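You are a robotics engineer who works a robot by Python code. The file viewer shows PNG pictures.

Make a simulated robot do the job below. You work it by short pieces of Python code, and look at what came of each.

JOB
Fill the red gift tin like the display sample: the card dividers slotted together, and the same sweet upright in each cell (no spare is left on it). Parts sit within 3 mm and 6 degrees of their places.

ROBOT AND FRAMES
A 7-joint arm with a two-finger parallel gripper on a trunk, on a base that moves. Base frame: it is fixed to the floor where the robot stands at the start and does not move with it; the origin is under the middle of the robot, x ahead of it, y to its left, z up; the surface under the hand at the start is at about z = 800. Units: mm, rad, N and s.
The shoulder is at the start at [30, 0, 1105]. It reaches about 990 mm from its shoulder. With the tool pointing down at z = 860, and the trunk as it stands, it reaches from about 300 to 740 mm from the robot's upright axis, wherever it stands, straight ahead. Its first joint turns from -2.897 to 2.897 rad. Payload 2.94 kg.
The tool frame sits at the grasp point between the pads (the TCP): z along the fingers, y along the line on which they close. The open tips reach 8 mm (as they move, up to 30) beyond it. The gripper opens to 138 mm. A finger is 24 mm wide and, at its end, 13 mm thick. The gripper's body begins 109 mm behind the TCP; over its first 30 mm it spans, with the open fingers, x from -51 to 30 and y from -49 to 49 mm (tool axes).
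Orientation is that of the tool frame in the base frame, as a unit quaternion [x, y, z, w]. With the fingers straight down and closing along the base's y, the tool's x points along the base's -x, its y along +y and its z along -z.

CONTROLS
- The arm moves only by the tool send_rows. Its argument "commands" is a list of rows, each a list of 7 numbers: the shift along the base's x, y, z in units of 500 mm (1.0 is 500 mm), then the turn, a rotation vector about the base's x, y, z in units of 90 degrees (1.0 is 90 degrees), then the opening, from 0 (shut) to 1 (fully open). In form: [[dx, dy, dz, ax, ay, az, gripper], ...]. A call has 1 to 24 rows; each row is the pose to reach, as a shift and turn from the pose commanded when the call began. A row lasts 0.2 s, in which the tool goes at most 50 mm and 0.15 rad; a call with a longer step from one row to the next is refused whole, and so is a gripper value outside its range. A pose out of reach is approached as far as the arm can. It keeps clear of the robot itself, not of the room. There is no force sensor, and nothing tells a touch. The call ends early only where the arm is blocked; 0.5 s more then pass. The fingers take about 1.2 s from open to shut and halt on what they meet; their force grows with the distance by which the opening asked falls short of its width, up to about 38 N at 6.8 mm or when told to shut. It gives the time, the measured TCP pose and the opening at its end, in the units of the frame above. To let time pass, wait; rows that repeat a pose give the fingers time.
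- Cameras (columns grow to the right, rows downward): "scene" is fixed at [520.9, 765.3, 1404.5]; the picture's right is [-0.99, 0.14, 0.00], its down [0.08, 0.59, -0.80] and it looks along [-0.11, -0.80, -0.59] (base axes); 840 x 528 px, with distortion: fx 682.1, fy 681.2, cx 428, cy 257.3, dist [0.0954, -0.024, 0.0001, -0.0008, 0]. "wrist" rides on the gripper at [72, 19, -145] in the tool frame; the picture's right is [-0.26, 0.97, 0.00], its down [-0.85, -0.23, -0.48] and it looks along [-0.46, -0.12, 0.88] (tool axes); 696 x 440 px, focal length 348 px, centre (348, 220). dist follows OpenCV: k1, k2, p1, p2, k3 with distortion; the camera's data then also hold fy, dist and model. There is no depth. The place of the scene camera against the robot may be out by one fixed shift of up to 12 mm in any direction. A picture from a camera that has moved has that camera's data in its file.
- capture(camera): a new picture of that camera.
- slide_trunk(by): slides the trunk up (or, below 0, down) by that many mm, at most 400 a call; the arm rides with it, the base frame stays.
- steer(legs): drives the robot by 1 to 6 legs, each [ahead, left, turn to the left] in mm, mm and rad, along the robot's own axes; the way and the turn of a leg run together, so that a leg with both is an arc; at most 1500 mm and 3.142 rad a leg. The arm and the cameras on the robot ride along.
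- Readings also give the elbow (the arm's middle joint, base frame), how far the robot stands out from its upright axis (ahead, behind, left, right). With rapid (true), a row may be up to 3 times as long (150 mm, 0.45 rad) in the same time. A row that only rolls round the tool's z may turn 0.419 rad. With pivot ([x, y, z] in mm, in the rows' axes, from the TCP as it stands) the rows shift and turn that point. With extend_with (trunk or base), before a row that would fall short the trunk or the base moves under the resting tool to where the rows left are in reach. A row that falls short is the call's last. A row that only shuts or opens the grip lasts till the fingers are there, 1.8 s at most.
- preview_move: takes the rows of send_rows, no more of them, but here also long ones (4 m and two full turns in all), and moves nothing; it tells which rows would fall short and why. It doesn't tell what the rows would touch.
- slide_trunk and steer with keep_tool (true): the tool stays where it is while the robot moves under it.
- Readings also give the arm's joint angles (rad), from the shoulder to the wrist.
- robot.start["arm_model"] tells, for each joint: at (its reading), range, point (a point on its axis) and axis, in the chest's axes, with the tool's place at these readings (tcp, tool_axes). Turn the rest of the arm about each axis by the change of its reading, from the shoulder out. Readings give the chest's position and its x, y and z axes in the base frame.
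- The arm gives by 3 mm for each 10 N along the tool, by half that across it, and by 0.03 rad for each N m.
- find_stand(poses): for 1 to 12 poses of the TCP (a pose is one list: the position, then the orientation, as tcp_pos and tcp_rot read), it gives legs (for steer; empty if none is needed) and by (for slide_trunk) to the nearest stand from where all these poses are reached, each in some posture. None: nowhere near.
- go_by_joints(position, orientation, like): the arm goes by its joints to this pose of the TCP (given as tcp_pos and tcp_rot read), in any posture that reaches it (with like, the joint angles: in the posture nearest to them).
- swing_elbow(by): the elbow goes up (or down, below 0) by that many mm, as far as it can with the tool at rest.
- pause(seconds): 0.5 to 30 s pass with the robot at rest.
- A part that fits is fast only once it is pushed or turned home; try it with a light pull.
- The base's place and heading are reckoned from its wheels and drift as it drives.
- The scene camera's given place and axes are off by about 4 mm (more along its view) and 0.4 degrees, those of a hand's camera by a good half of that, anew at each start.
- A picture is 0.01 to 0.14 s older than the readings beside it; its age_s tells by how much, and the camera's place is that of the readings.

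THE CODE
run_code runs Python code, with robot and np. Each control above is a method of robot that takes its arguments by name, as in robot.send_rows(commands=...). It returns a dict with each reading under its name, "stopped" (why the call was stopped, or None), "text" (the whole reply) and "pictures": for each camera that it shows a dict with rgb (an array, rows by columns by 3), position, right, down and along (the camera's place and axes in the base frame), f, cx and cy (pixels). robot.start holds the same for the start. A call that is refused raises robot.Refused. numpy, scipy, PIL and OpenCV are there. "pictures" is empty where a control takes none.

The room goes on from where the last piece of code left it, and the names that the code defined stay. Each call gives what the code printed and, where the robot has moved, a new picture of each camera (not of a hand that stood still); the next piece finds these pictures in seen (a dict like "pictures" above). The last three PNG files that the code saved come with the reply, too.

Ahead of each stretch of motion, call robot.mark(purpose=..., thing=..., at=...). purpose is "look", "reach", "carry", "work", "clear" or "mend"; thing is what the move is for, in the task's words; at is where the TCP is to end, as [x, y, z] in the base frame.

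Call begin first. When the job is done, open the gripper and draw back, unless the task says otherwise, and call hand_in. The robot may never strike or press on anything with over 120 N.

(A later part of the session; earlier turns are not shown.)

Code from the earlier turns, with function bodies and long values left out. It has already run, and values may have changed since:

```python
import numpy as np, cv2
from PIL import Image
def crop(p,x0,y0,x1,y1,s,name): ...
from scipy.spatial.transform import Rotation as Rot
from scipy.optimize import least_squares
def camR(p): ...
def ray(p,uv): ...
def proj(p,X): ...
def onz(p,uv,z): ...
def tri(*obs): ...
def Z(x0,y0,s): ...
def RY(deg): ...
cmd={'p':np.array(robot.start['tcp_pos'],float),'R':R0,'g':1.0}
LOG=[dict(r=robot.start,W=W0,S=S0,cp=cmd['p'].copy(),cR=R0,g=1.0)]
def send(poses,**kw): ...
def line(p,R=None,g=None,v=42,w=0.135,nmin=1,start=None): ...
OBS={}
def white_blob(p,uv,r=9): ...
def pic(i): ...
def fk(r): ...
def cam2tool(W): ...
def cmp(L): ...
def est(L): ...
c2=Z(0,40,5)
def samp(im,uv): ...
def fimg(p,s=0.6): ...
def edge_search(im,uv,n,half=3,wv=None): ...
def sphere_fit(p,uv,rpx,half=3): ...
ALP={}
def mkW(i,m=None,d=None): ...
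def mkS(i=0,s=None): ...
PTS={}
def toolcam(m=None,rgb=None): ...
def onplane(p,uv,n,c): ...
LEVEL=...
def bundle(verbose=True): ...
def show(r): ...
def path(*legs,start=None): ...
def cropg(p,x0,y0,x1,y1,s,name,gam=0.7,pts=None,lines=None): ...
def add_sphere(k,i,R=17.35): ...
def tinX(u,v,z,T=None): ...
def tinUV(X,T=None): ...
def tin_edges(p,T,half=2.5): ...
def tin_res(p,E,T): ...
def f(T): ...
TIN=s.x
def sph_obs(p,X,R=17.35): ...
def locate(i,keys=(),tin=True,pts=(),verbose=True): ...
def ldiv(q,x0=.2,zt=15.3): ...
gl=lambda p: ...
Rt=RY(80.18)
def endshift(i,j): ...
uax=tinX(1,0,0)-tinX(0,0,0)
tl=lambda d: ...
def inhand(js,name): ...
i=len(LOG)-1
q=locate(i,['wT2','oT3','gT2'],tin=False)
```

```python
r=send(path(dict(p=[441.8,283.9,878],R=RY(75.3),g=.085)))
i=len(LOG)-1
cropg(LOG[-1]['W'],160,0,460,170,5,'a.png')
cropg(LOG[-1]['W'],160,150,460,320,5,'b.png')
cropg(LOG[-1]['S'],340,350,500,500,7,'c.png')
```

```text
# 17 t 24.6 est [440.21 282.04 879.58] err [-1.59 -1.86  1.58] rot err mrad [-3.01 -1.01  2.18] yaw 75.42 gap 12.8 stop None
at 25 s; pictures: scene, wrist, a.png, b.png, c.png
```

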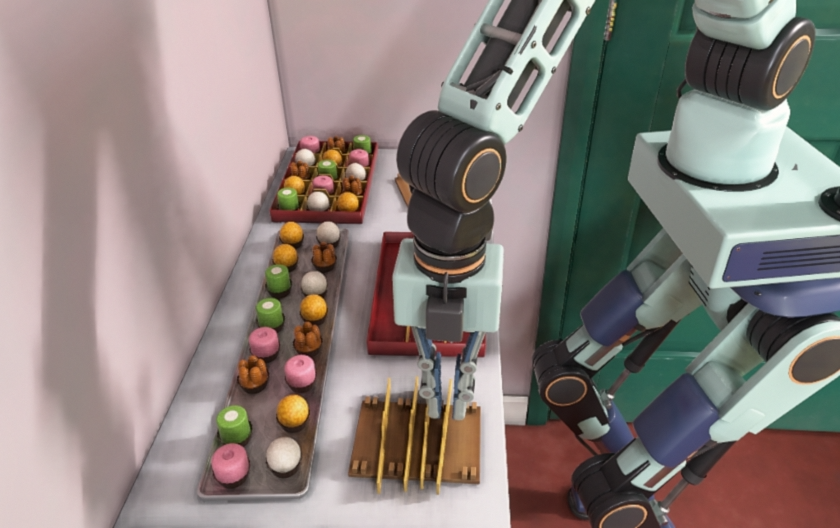

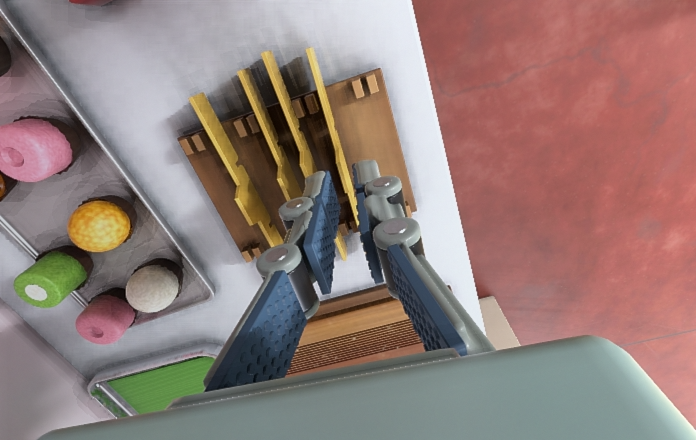

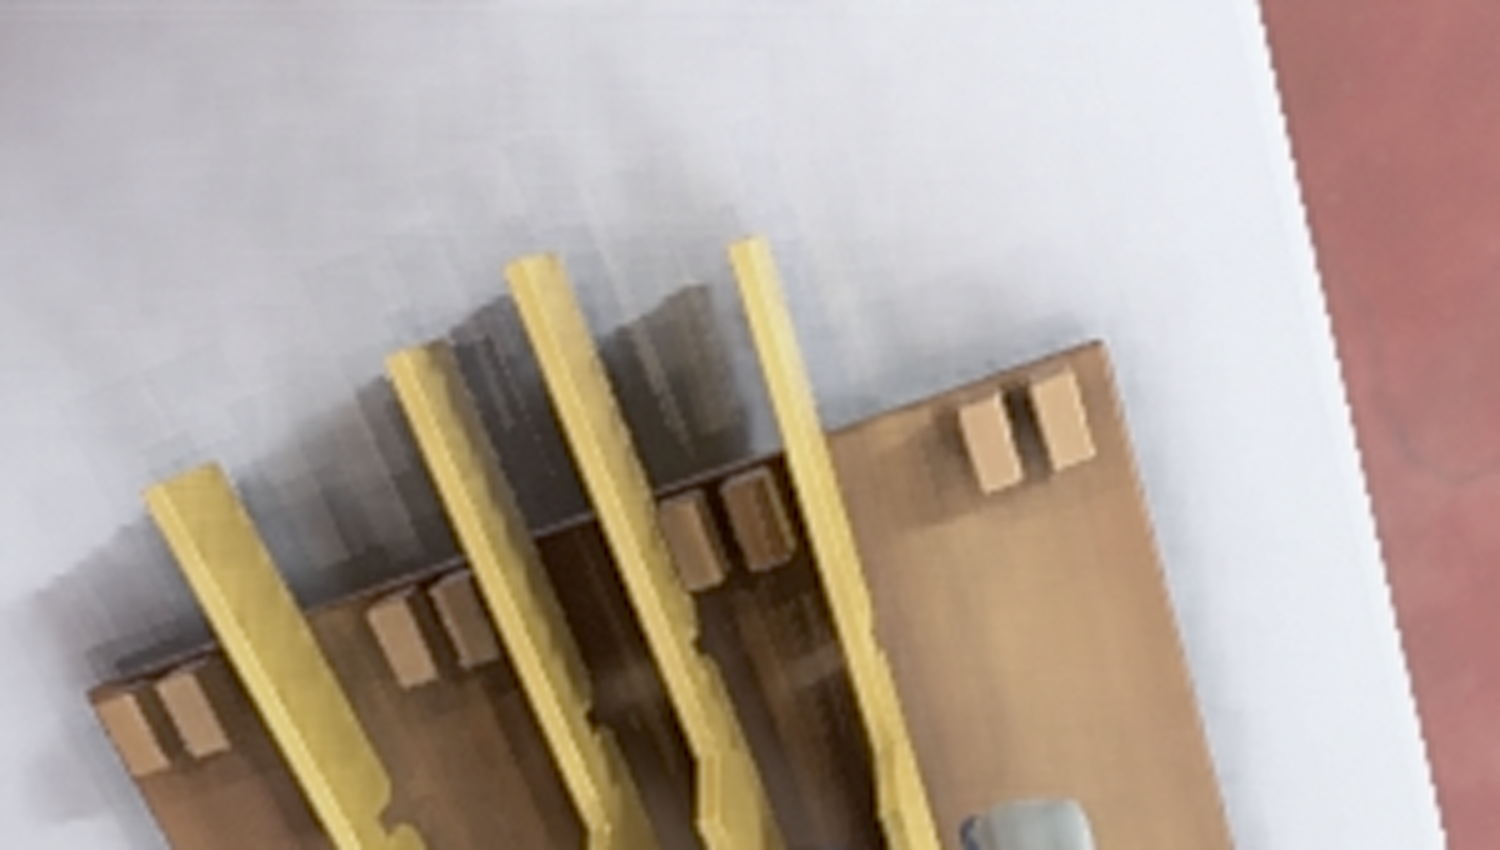

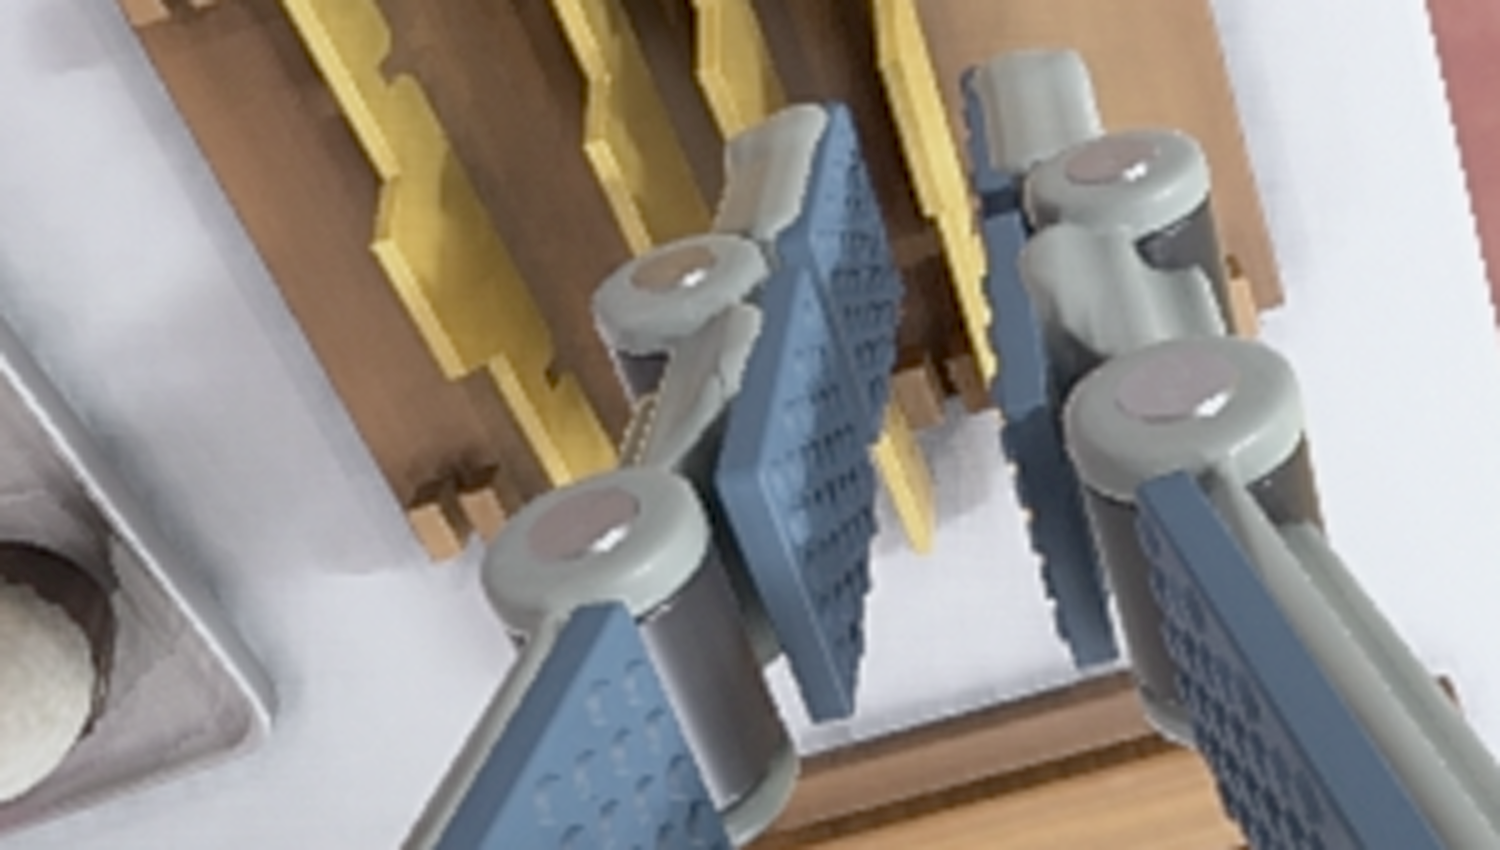

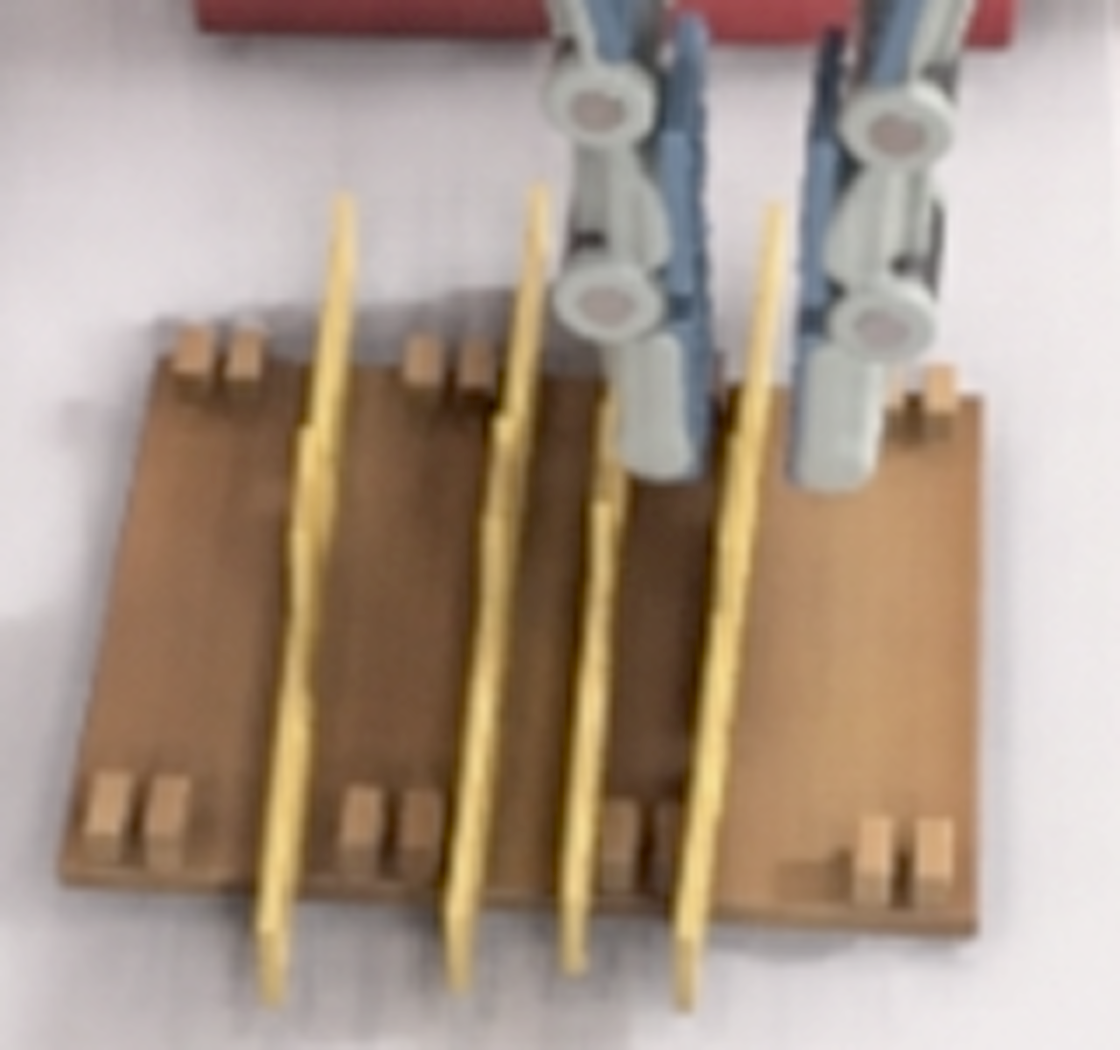

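```python
a17=Z(160,0,5);b17=Z(160,150,5);s17=Z(340,350,7);b16=Z(120,30,4)
OBS['rack--'].update({17:a17(1103,345),16:b16(1138,522)});OBS['rack-+'][17]=b17(1283,305)
OBS['rack+-']={17:a17(90,693),16:b16(478,717),'S':s17(163,357)}
for k,u,v in [('c1-',(740,245),(922,487)),('c2-',(517,267),(784,500)),('c3-',(398,358),(703,548)),('c4-',(156,493),(545,617))]: OBS[k].update({17:a17(*u),16:b16(*v)})
for k,v in [('c1+',(1083,1098)),('c2+',(999,1097)),('c3+',(934,1126)),('c4+',(826,1165))]: OBS[k][16]=b16(*v)
OBS['c2+'][17]=b17(925,552)
for k in ['c1-','c2-','c3-','c4-','c1+','c2+','c3+','c4+']: OBS[k].pop('S')
for k,d in {'oT4':{16:((172,276),23),17:((100,226),30),'S':((292.7,411),16)},'wT3':{16:((209,326),20),17:((152,287),26),'S':((283.5,455),17)}}.items():
    OBS[k]={}
    for j,(uv,rp) in d.items():
        c,al,m=sphere_fit(pic(j),uv,rp);OBS[k][j]=c;ALP[k,j]=al;print(k,j,np.array(c),round(al,4),round(m,2))
OBS['gT3'][16]=white_blob(LOG[16]['W'],(118,330),12);OBS['gT3'][17]=white_blob(LOG[17]['W'],(36,292),16)
LEVEL[1]+=['oT4','wT3']
bundle(False)
for k in OBS:
    if 16 in OBS[k] or 17 in OBS[k]: print(k,PTS[k],{i:np.round(proj(mkS() if i=='S' else mkW(i),PTS[k])[0]-u,1).tolist() for i,u in OBS[k].items()})
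```

```text
oT4 16 [172.01 276.8 ] 0.0532 0.2
oT4 17 [100.09 226.42] 0.0595 0.24
oT4 S [292.74 410.94] 0.0215 0.12
wT3 16 [209.75 324.97] 0.049 0.14
wT3 17 [152.85 288.58] 0.0571 0.17
wT3 S [283.68 454.65] 0.0227 0.08
mount [-0.2   1.62 -2.61  1.2  -0.28 -0.5 ] sd [0.29 0.2  0.74 0.86 0.95 0.79]
scene [ 3.76 -3.25  7.53  0.98 -5.53 -1.92] sd [1.59 0.89 1.56 1.1  2.22 0.88]
tips [ 8.64 29.02 29.31 11.62  0.03] [0.61 0.72 0.59 0.09 0.14] res [ 1.    0.57 -0.8   0.42 -0.03 -0.46  1.63 -1.21  2.49 -0.24 -0.81  1.37 -1.32 -0.29  1.45 -0.02 -0.96  0.5  -0.13 -0.96]
{0: array([ 0.17, -0.33, -0.01,  0.02, -0.09, -1.03]), 1: array([-0.94, -0.57,  0.37, -0.46,  0.02, -0.39]), 2: array([ 0.21,  0.21,  0.1 ,  0.37, -0.51,  0.01]), 3: array([ 0.14,  0.32, -0.12, -0.1 ,  0.26,  0.22]), 4: array([ 0.12, -0.05,  0.03, -0.1 ,  0.12,  0.02]), 16: array([-0.24, -0.11,  0.03, -0.04,  0.06,  0.34]), 17: array([ 0.02,  0.49, -0.47,  0.22,  0.41,  0.13])}
rack-- [395.02 244.19 802.66] {0: [1.1, 0.1], 'S': [0.0, 0.0], 1: [0.3, -0.4], 17: [-0.2, 0.0], 16: [-0.2, -0.5]}
rack-+ [415.48 341.   802.95] {0: [-0.0, 0.3], 'S': [0.2, 0.0], 1: [0.1, -0.2], 17: [-0.0, 0.0]}
c1- [424.48 214.29 820.4 ] {0: [-0.1, 0.3], 1: [0.0, -0.0], 17: [0.1, -0.1], 16: [0.1, 0.1]}
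c1+ [460.54 351.44 820.31] {0: [-0.1, -0.2], 1: [-0.0, -0.1], 16: [-0.2, 0.2]}
c2- [446.48 204.31 820.64] {0: [-0.1, -0.2], 1: [0.2, 0.0], 17: [0.0, 0.2], 16: [-0.3, -0.3]}
c2+ [476.01 342.69 819.9 ] {0: [-0.1, 0.1], 1: [0.0, -0.2], 16: [0.5, 0.0], 17: [-0.3, 0.1]}
c3- [463.37 205.   820.29] {0: [0.5, -0.1], 1: [-0.1, -0.1], 17: [-0.2, 0.1], 16: [0.1, -0.2]}
c3+ [495.65 348.81 812.96] {0: [-0.1, 0.4], 16: [0.4, 0.0]}
c4- [495.93 202.58 820.37] {0: [-0.1, 0.0], 1: [0.0, -0.4], 17: [-0.0, -0.2], 16: [-0.0, 0.7]}
c4+ [521.18 344.06 816.93] {0: [-0.2, 0.4], 16: [0.5, 0.1]}
gT3 [667.65 248.7  839.79] {0: [0.1, 0.0], 'S': [-0.0, -0.0], 16: [-0.1, -0.0], 17: [0.1, -0.1]}
rack+- [528.11 216.38 803.33] {17: [0.4, 0.4], 16: [-0.5, -0.4], 'S': [0.0, -0.3]}
oT4 [606.18 235.3  821.18] {16: [0.1, 0.1], 17: [-0.0, -0.1], 'S': [-0.1, -0.1]}
wT3 [613.91 292.74 821.3 ] {16: [0.0, -0.1], 17: [0.1, 0.1], 'S': [-0.1, -0.1]}
at 25 s; pictures: none, as the robot has not moved
```

```python
CARD=dict(hl=70.6,hb=18.,ht=28.,t1=11.,t2=16.,z0=802.6)
CP={}
for n in '1234':
    a,b=PTS['c%s-'%n],PTS['c%s+'%n]
    if n=='3': b=onz(mkW(16),OBS['c3+'][16],820.3)
    if n=='4': b=onz(mkW(16),OBS['c4+'][16],820.3)
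    CP[n]=np.array([*(a+b)[:2]/2,np.degrees(np.arctan2(b[0]-a[0],b[1]-a[1])),0.]);print(n,CP[n],np.linalg.norm((b-a)[:2]))
def outline(C):
    hl,hb,ht,t1,t2=[C[k] for k in('hl','hb','ht','t1','t2')]
    return np.array([(-hl,0),(-hl,hb),(-t2,hb),(-t1,ht),(t1,ht),(t2,hb),(hl,hb),(hl,0)])
def card3d(cp,C,side):
    o=outline(C);a=np.radians(cp[2]);e=np.array([np.sin(a),np.cos(a),0]);n=np.array([np.cos(a),-np.sin(a),0]);up=np.array([0,0,1.])+n*np.radians(cp[3])
    return np.array([cp[0],cp[1],C['z0']])+o[:,:1]*e+o[:,1:]*up+side*1.2*n
def cl(p,C=None):
    C=C or CARD
    return [proj(p,np.vstack([X,X[:1]])) for n in CP for X in(card3d(CP[n],C,1),card3d(CP[n],C,-1))]
w17=mkW(17)
cropg(w17,180,35,370,265,6,'a.png',lines=cl(w17))
cropg(mkW(0),470,45,640,145,8,'b.png',lines=cl(mkW(0)))
```

```text
1 [442.51 282.87  14.73   0.  ] 141.81104395238506
2 [461.25 273.5   12.05   0.  ] 141.49487345957186
3 [478.03 273.8   12.03   0.  ] 140.6866716128568
4 [507.76 271.78   9.7    0.  ] 140.4127136198948
at 25 s; pictures: a.png, b.png
```

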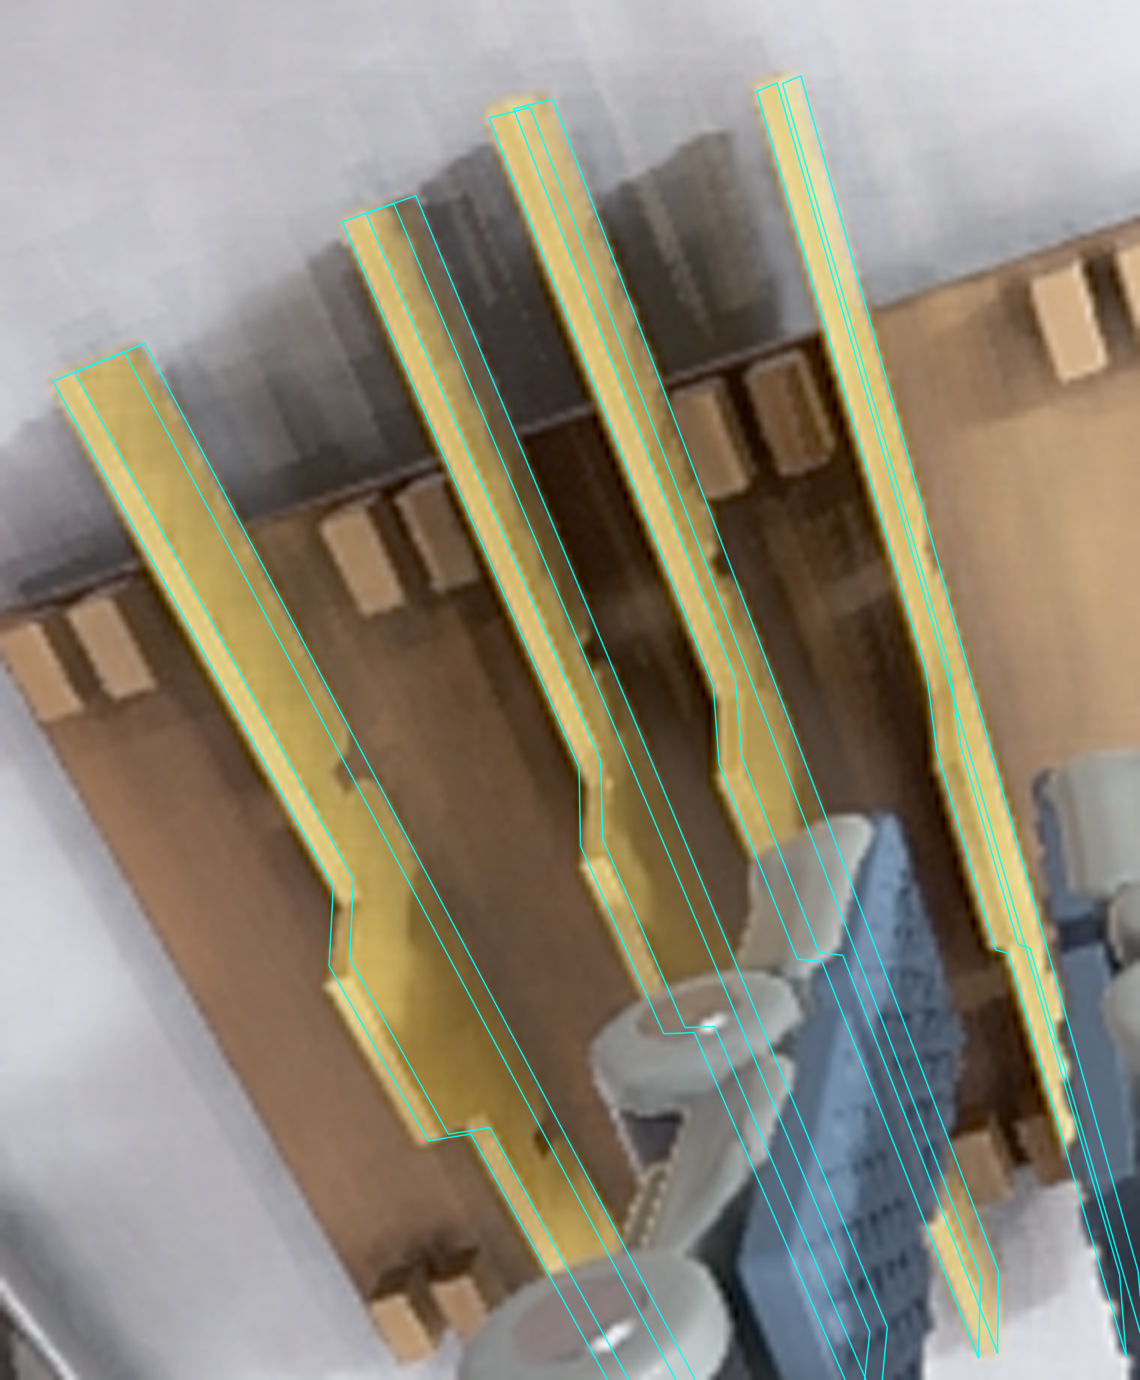

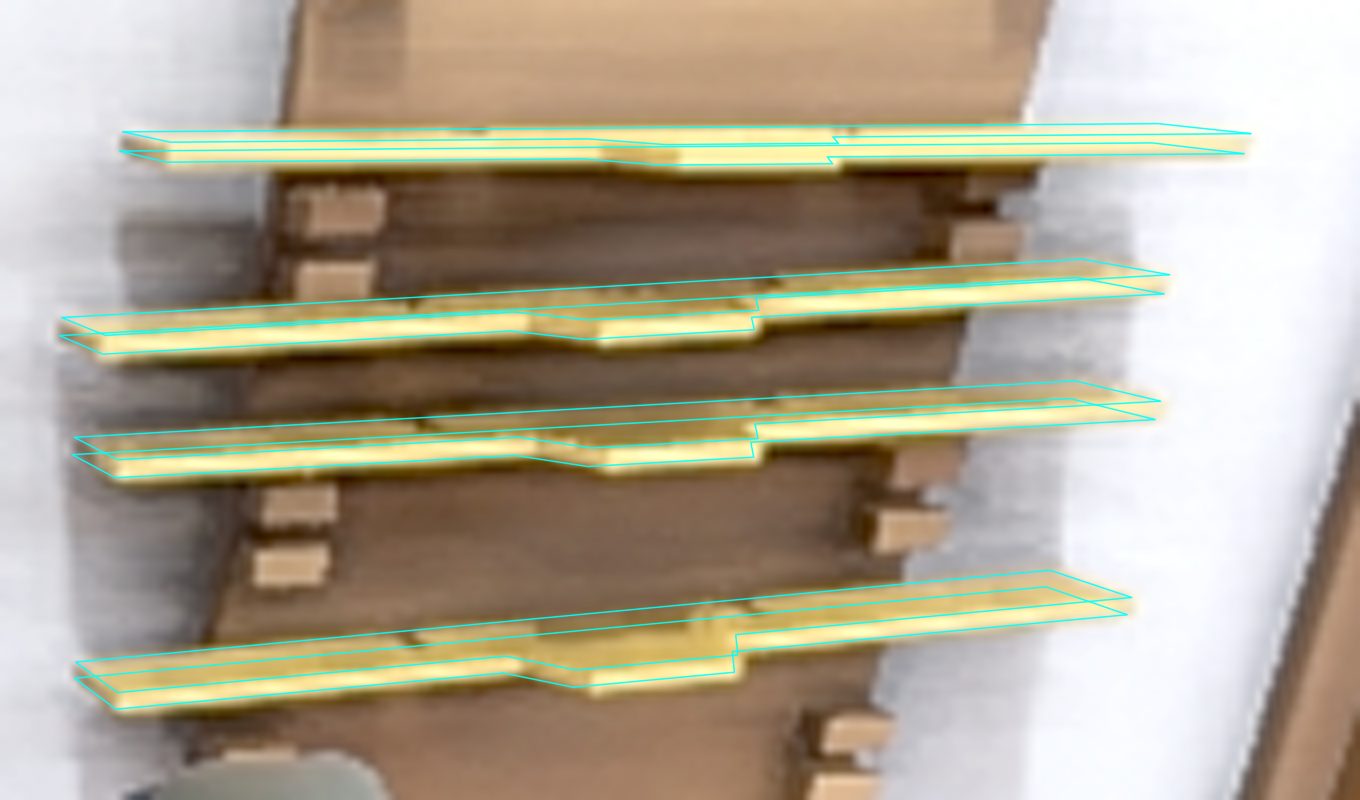

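```python
cropg(LOG[3]['W'],0,50,240,330,5,'a.png')
cropg(LOG[1]['W'],0,20,250,270,5,'b.png')
```

```text
at 25 s; pictures: a.png, b.png
```

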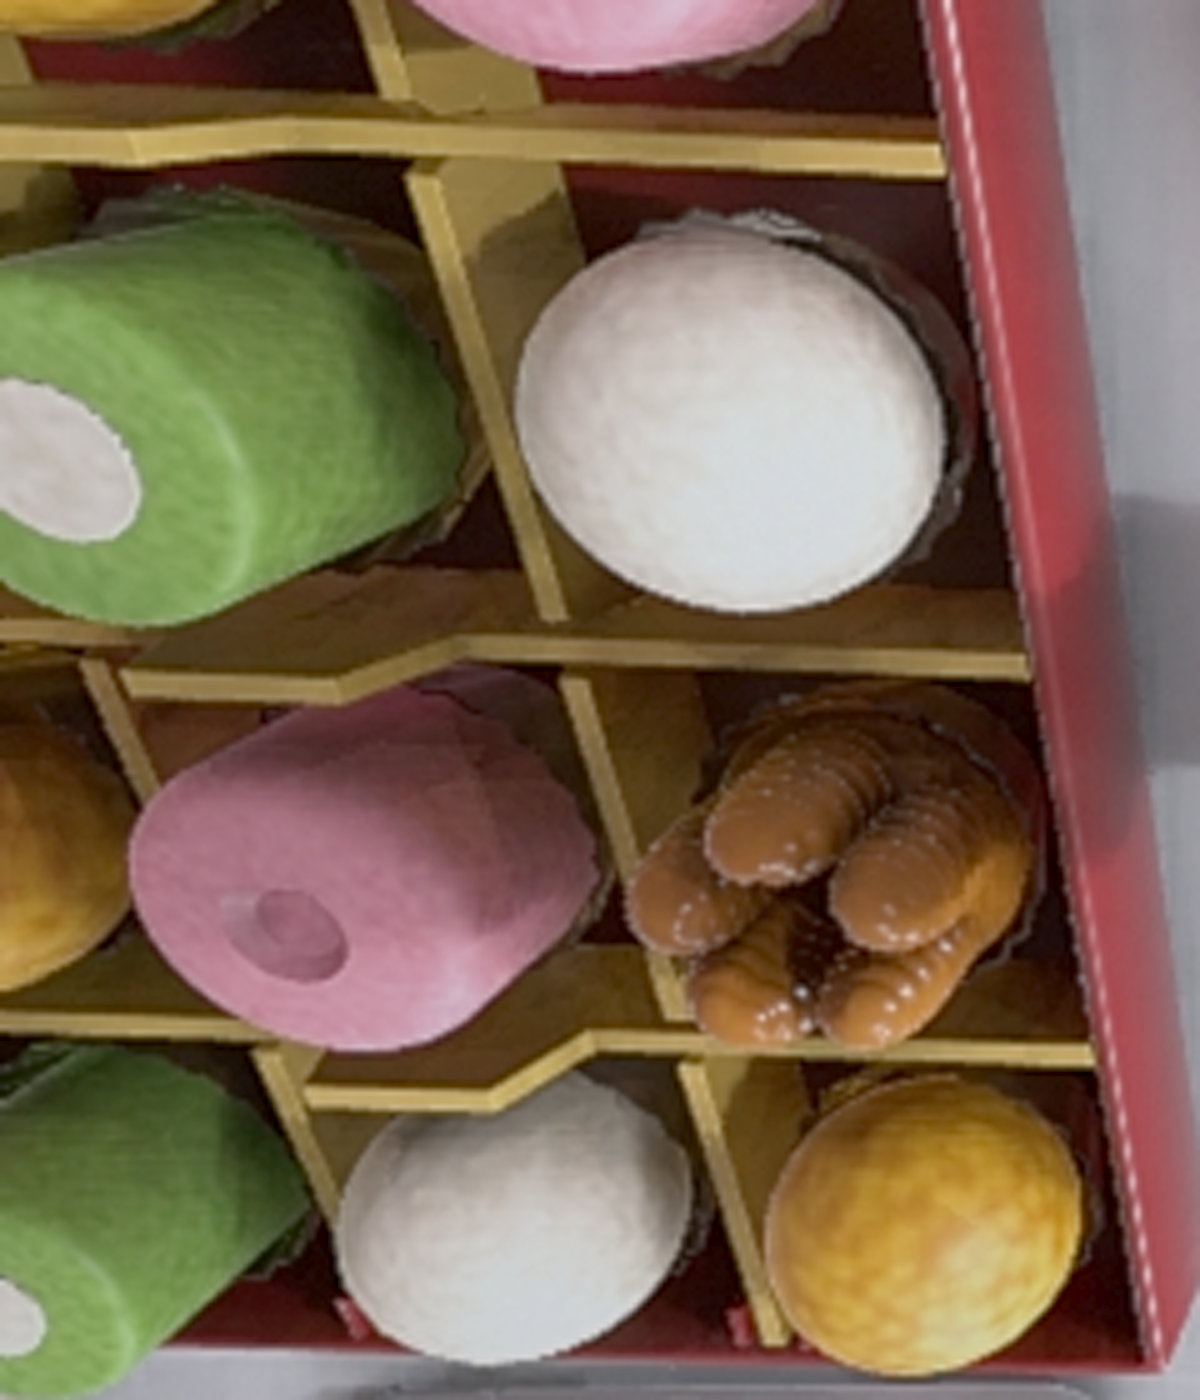

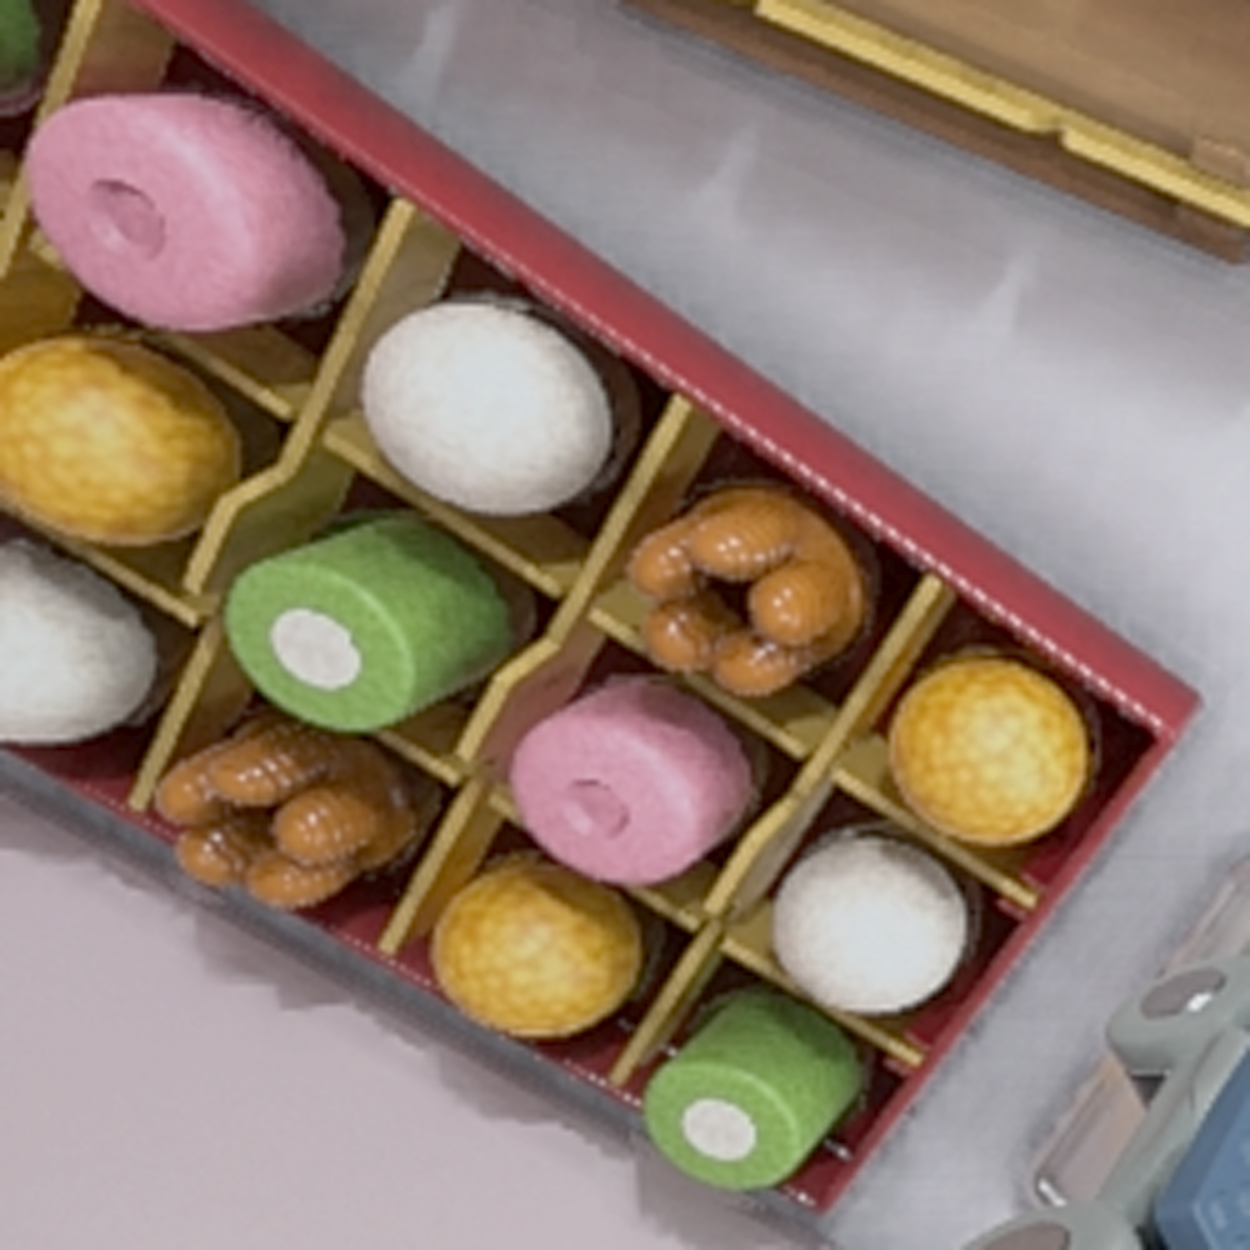

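```python
p3=Z(0,50,5);p1=Z(0,20,5)
w1,w2,w3=mkW(1),mkW(2),mkW(3)
S_={'tab4a':[(w3,p3(305,1094)),(w2,c2(653,868)),(w1,p1(712,912))],'tab4b':[(w3,p3(492,1100)),(w2,c2(797,873)),(w1,p1(752,840))],
'tab3a':[(w3,p3(126,683)),(w2,c2(560,541)),(w1,p1(463,757))],'tab3b':[(w3,p3(340,691)),(w2,c2(720,547)),(w1,p1(503,680))],
'sh4':[(w3,p3(590,1040)),(w2,c2(852,838)),(w1,p1(797,797))],'sh3':[(w3,p3(457,648)),(w2,c2(790,522)),(w1,p1(555,643))],
'end3':[(w2,c2(155,492)),(w1,p1(388,950))],'end4':[(w2,c2(280,816)),(w1,p1(620,1080))],'end3n':[(w3,p3(1028,668)),(w2,c2(1208,541)),(w1,p1(685,400))],
'longend':[(w3,p3(775,1343)),(w2,c2(980,1095)),(w1,p1(1036,902))],'longend2':[(w2,c2(677,1087)),(w1,p1(918,1057))],'mouth':[(w3,p3(572,680)),(w2,c2(869,546)),(w1,p1(598,615))]}
for k,o in S_.items(): print(k,*tri(*o))
# rack cards: tab corners
e17=Z(180,35,6);e0=Z(470,45,8);w0=mkW(0)
for k,o in {'c4a':[(w17,e17(337,985)),(w0,e0(590,687))],'c4b':[(w17,e17(436,1138)),(w0,e0(742,672))],'c3a':[(w17,e17(592,862)),(w0,e0(604,462))],'c2a':[(w17,e17(730,778)),(w0,e0(600,335))],'c4bot':[(w17,e17(145,345)),(w0,e0(78,664)),(mkW(16),b16(574,582))],'c4sh':[(w17,e17(343,903)),(w0,e0(525,668))]}.items(): print(k,*tri(*o))
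```

```text
tab4a [ 580.48 -225.9   830.82] [0.13 0.15 0.04]
tab4b [ 560.06 -222.74  831.85] [0.14 0.5  0.59]
tab3a [ 570.99 -273.6   831.67] [0.17 0.18 0.14]
tab3b [ 551.2  -269.99  831.89] [0.16 0.45 0.46]
sh4 [ 556.71 -221.81  819.3 ] [0.21 0.61 0.78]
sh3 [ 547.78 -269.17  819.55] [0.41 0.18 0.25]
end3 [ 631.31 -284.76  818.74] [0.26 0.26]
end4 [ 640.17 -236.78  818.37] [0.61 0.61]
end3n [ 491.6  -258.89  819.74] [0.07 0.12 0.05]
longend [ 554.73 -173.93  818.92] [0.29 0.2  0.14]
longend2 [ 601.31 -183.17  820.06] [0.3 0.3]
mouth [ 539.03 -263.98  818.24] [0.3  0.25 0.15]
c4a [507.47 262.76 831.11] [0.01 0.01]
c4b [510.53 283.   830.51] [0.62 0.62]
c3a [476.74 264.67 831.06] [0. 0.]
c2a [459.91 264.15 831.07] [0.05 0.05]
c4bot [494.64 202.66 802.92] [0.11 0.3  0.34]
c4sh [504.97 257.24 823.93] [0.11 0.11]
at 25 s; pictures: none, as the robot has not moved
```

```python
CARD=dict(hl=70.8,hb=17.9,ht=29.,t1=10.4,t2=14.5,z0=802.6)
def cframe(n):
    a=np.radians(CP[n][2]);return np.array([CP[n][0],CP[n][1],0]),np.array([np.sin(a),np.cos(a),0]),np.array([np.cos(a),-np.sin(a),0])
c,e,nn=cframe('1');Rg=RY(90-CP['1'][2]);zz=np.array([0,0,1.])
robot.mark(purpose='reach',thing='first cross card divider',at=(c+zz*844).tolist())
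r=send([(c-.5*nn+zz*z,Rg,7.2/138) for z in(870,865,863)])
i=len(LOG)-1
def locate2(i,keys,extra=()):
    return locate(i,keys,tin=False,pts=extra)
q=locate2(i,['oT4','wT3','gT3'] if proj(mkW(i),PTS['gT3'])[0,0]>18 else ['oT4','wT3'])
print('in card frame',(q['tp']-c)@nn,(q['tp']-c)@e)
cropg(q,170,20,400,270,5.5,'a.png',lines=cl(q))
cropg(mkS(i),390,380,490,470,11,'b.png')
```

```text
# 18 t 25.4 est [442.03 282.89 863.57] err [ 0.   -0.11  0.57] rot err mrad [-2.26 -0.78  1.72] yaw 75.37 gap 7.6 stop None
d [ 0.08 -0.08  0.23 -0.02 -0.15 -0.03] pts [[-0.0, -0.1], [0.1, 0.1], [-0.1, 0.1]] []
tcp [442.11 282.81 863.79] in tin [-24.88 253.71 863.79] yaw,pitch,roll [75.37 -0.05 -0.13]
in card frame -0.3776477929010382 -0.156410826601987
at 25 s; pictures: scene, wrist, a.png, b.png
```

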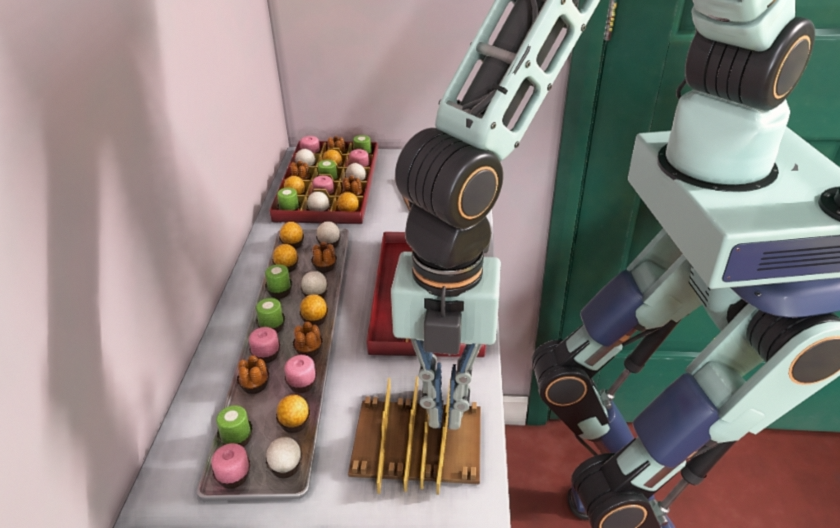

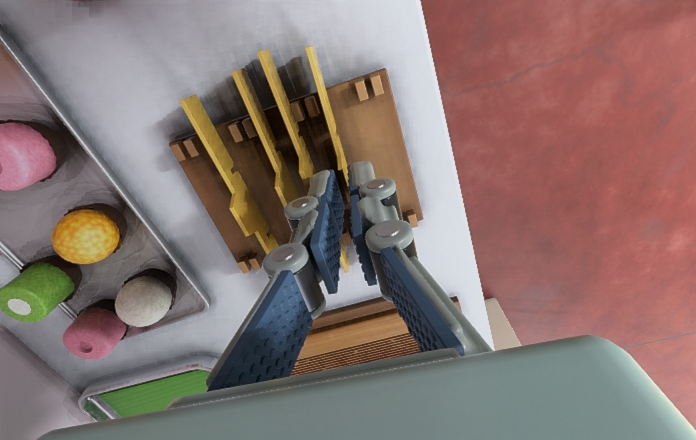

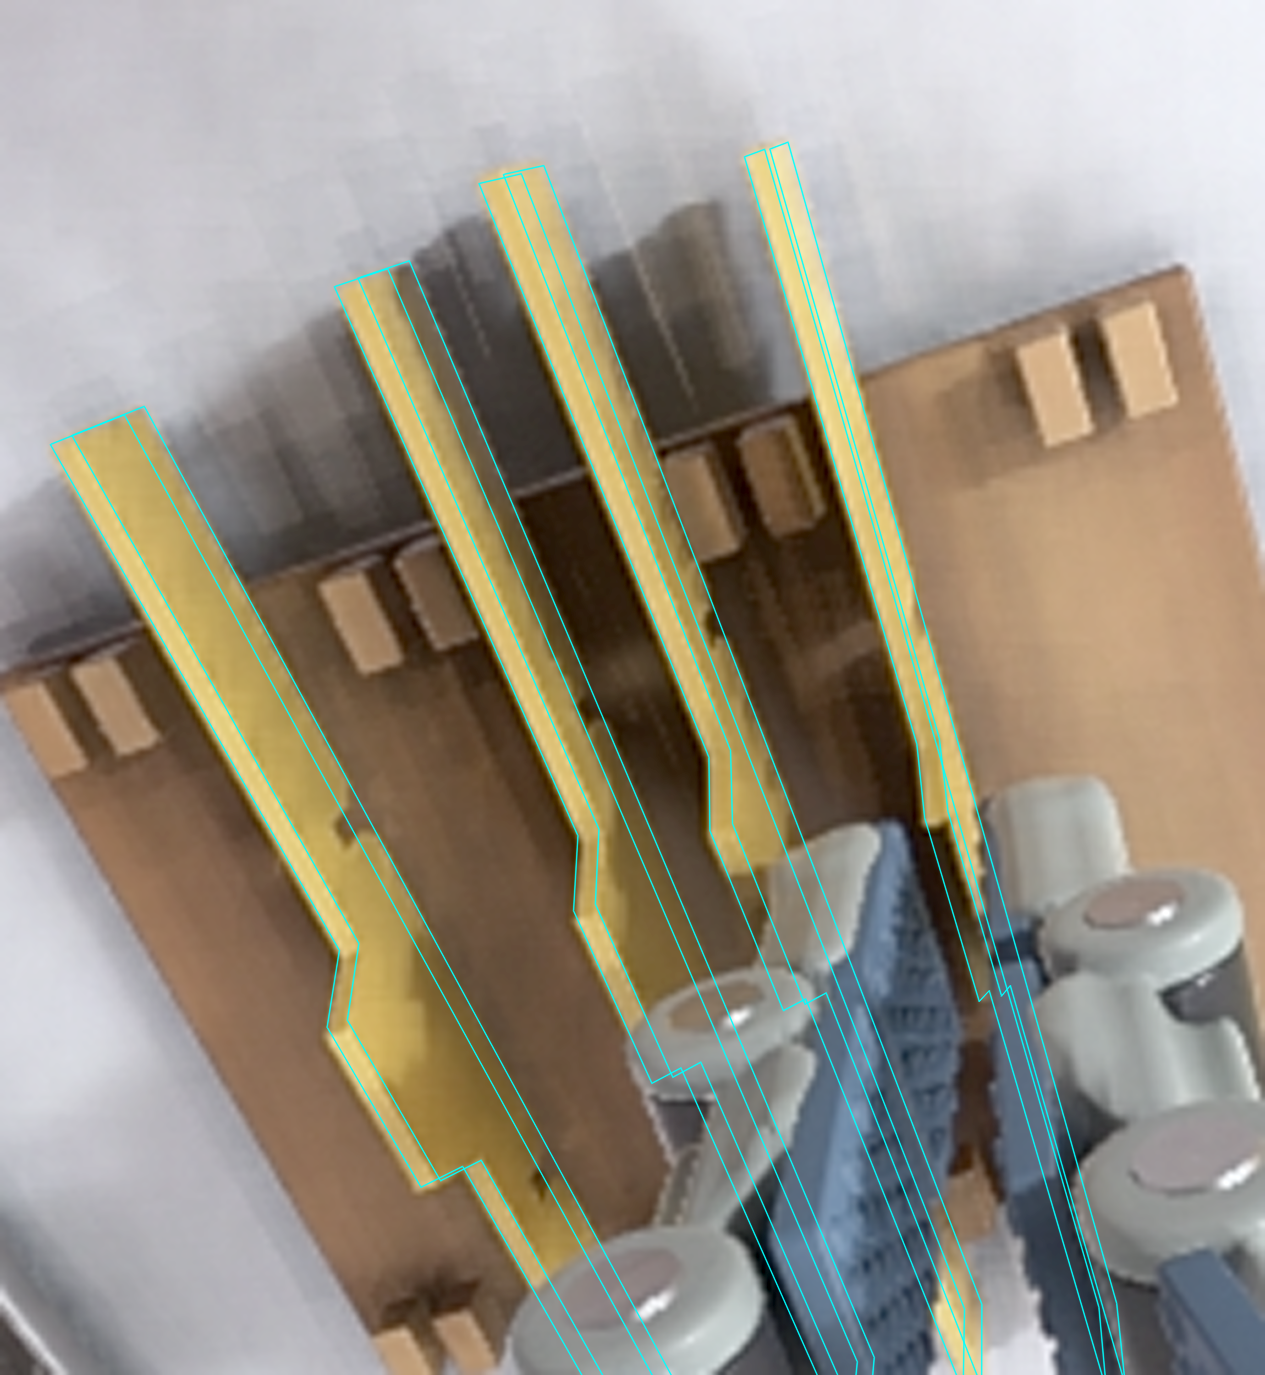

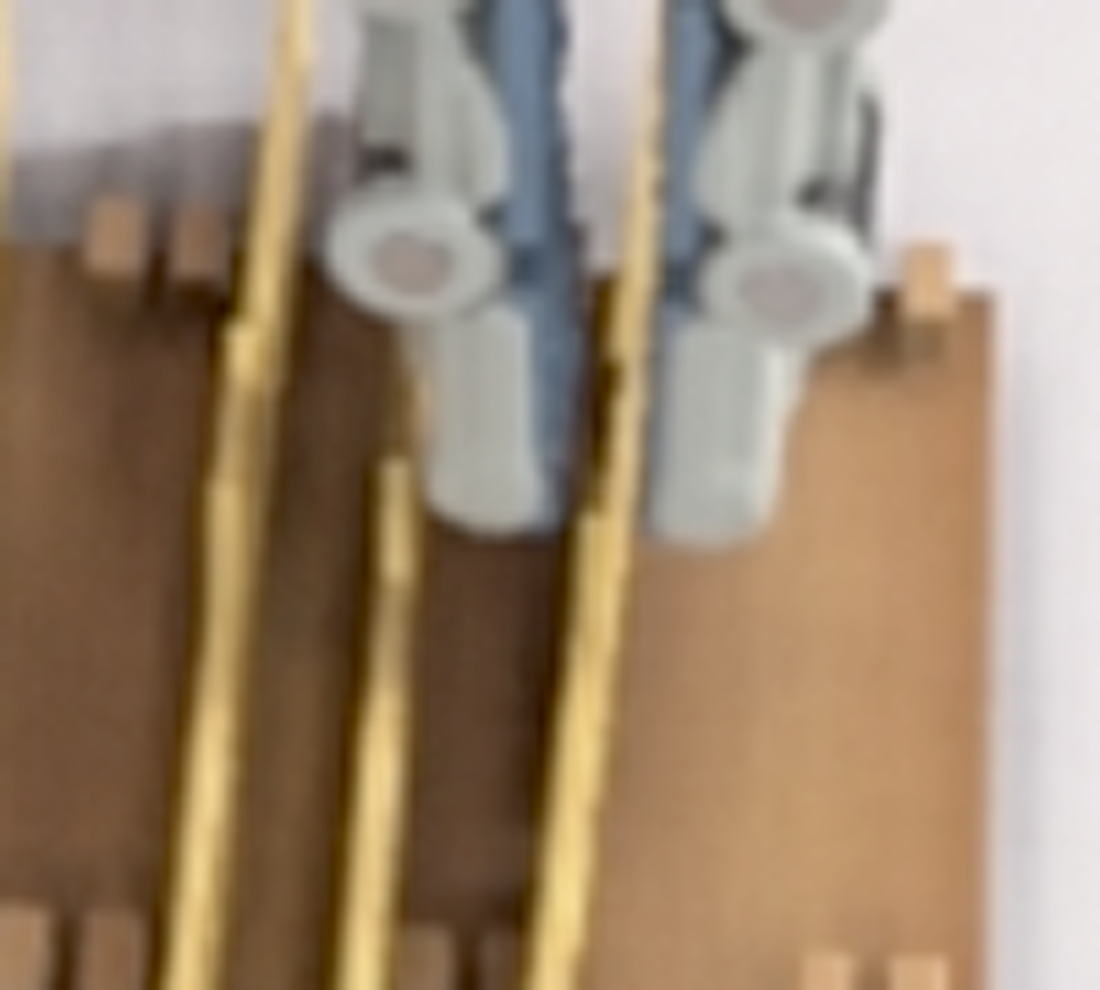

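```python
r=send([(c-.5*nn+zz*z,Rg,7.2/138) for z in(856,849,845.2)]+[(c-.5*nn+zz*845.2,Rg,0)])
i=len(LOG)-1
q=locate2(i,['oT4','wT3'])
print('in card frame',(q['tp']-c)@nn,(q['tp']-c)@e)
cropg(q,150,20,400,310,4.5,'a.png',lines=cl(q))
def refit_tin(ids,keys_for=None):
    global TIN
    ps=[mkW(j) for j in ids];EE=[[e for e in tin_edges(p,TIN,4) if not e[2]] for p in ps]
    def f(x):
        T=TIN.copy();T[:3]=x
        return np.concatenate([r_/np.sqrt(len(r_)) for p,E in zip(ps,EE) for r_ in tin_res(p,E,T)])
    s=least_squares(f,TIN[:3],loss='soft_l1',f_scale=.05);T=TIN.copy();T[:3]=s.x
    for j,p,E in zip(ids,ps,EE): print(j,[(e[:2],len(x),np.round([np.median(x[:len(x)//3]),np.median(x[-len(x)//3:])],2).tolist()) for e,x in zip(E,tin_res(p,E,T))])
    print('tin',T,'shift',tinUV([T[0],T[1],0])[:2]);TIN=T
locate(15,['wT2','oT3','gT2'],tin=False)
refit_tin([14,15,16])
```

```text
# 19 t 27.0 est [441.48 282.23 845.5 ] err [-0.55 -0.76  0.3 ] rot err mrad [-2.3  -1.05  2.61] yaw 75.42 gap 2.5 stop None
d [ 0.   -0.15 -0.02  0.11 -0.01 -0.18] pts [[0.3, -0.4], [-0.4, 0.3]] []
tcp [441.49 282.08 845.49] in tin [-25.36 252.89 845.49] yaw,pitch,roll [75.41 -0.06 -0.13]
in card frame -0.7932066893423435 -1.01844881290648
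d [ 0.24  0.65  0.96  0.07 -0.35  0.23] pts [[-0.1, 0.3], [0.2, -0.0], [-0.2, 0.2]] []
tcp [401.28  39.54 885.7 ] in tin [-23.66   7.04 885.7 ] yaw,pitch,roll [80.07 -0.09  0.07]
14 [((0, 1), 48, [-0.3, -0.51]), ((0, -1), 33, [-0.01, 0.12]), ((1, 1), 22, [-0.27, -0.13])]
15 [((0, 1), 53, [0.29, 0.12]), ((0, -1), 36, [-0.13, -0.07]), ((1, 1), 19, [0.27, 0.3])]
16 [((0, 1), 7, [0.08, 0.05]), ((1, 1), 28, [-0.07, 0.02])]
tin [424.09  29.04   9.91  74.42 122.98 818.9  797.  ] shift [0.61 0.59]
at 27 s; pictures: scene, wrist, a.png
```

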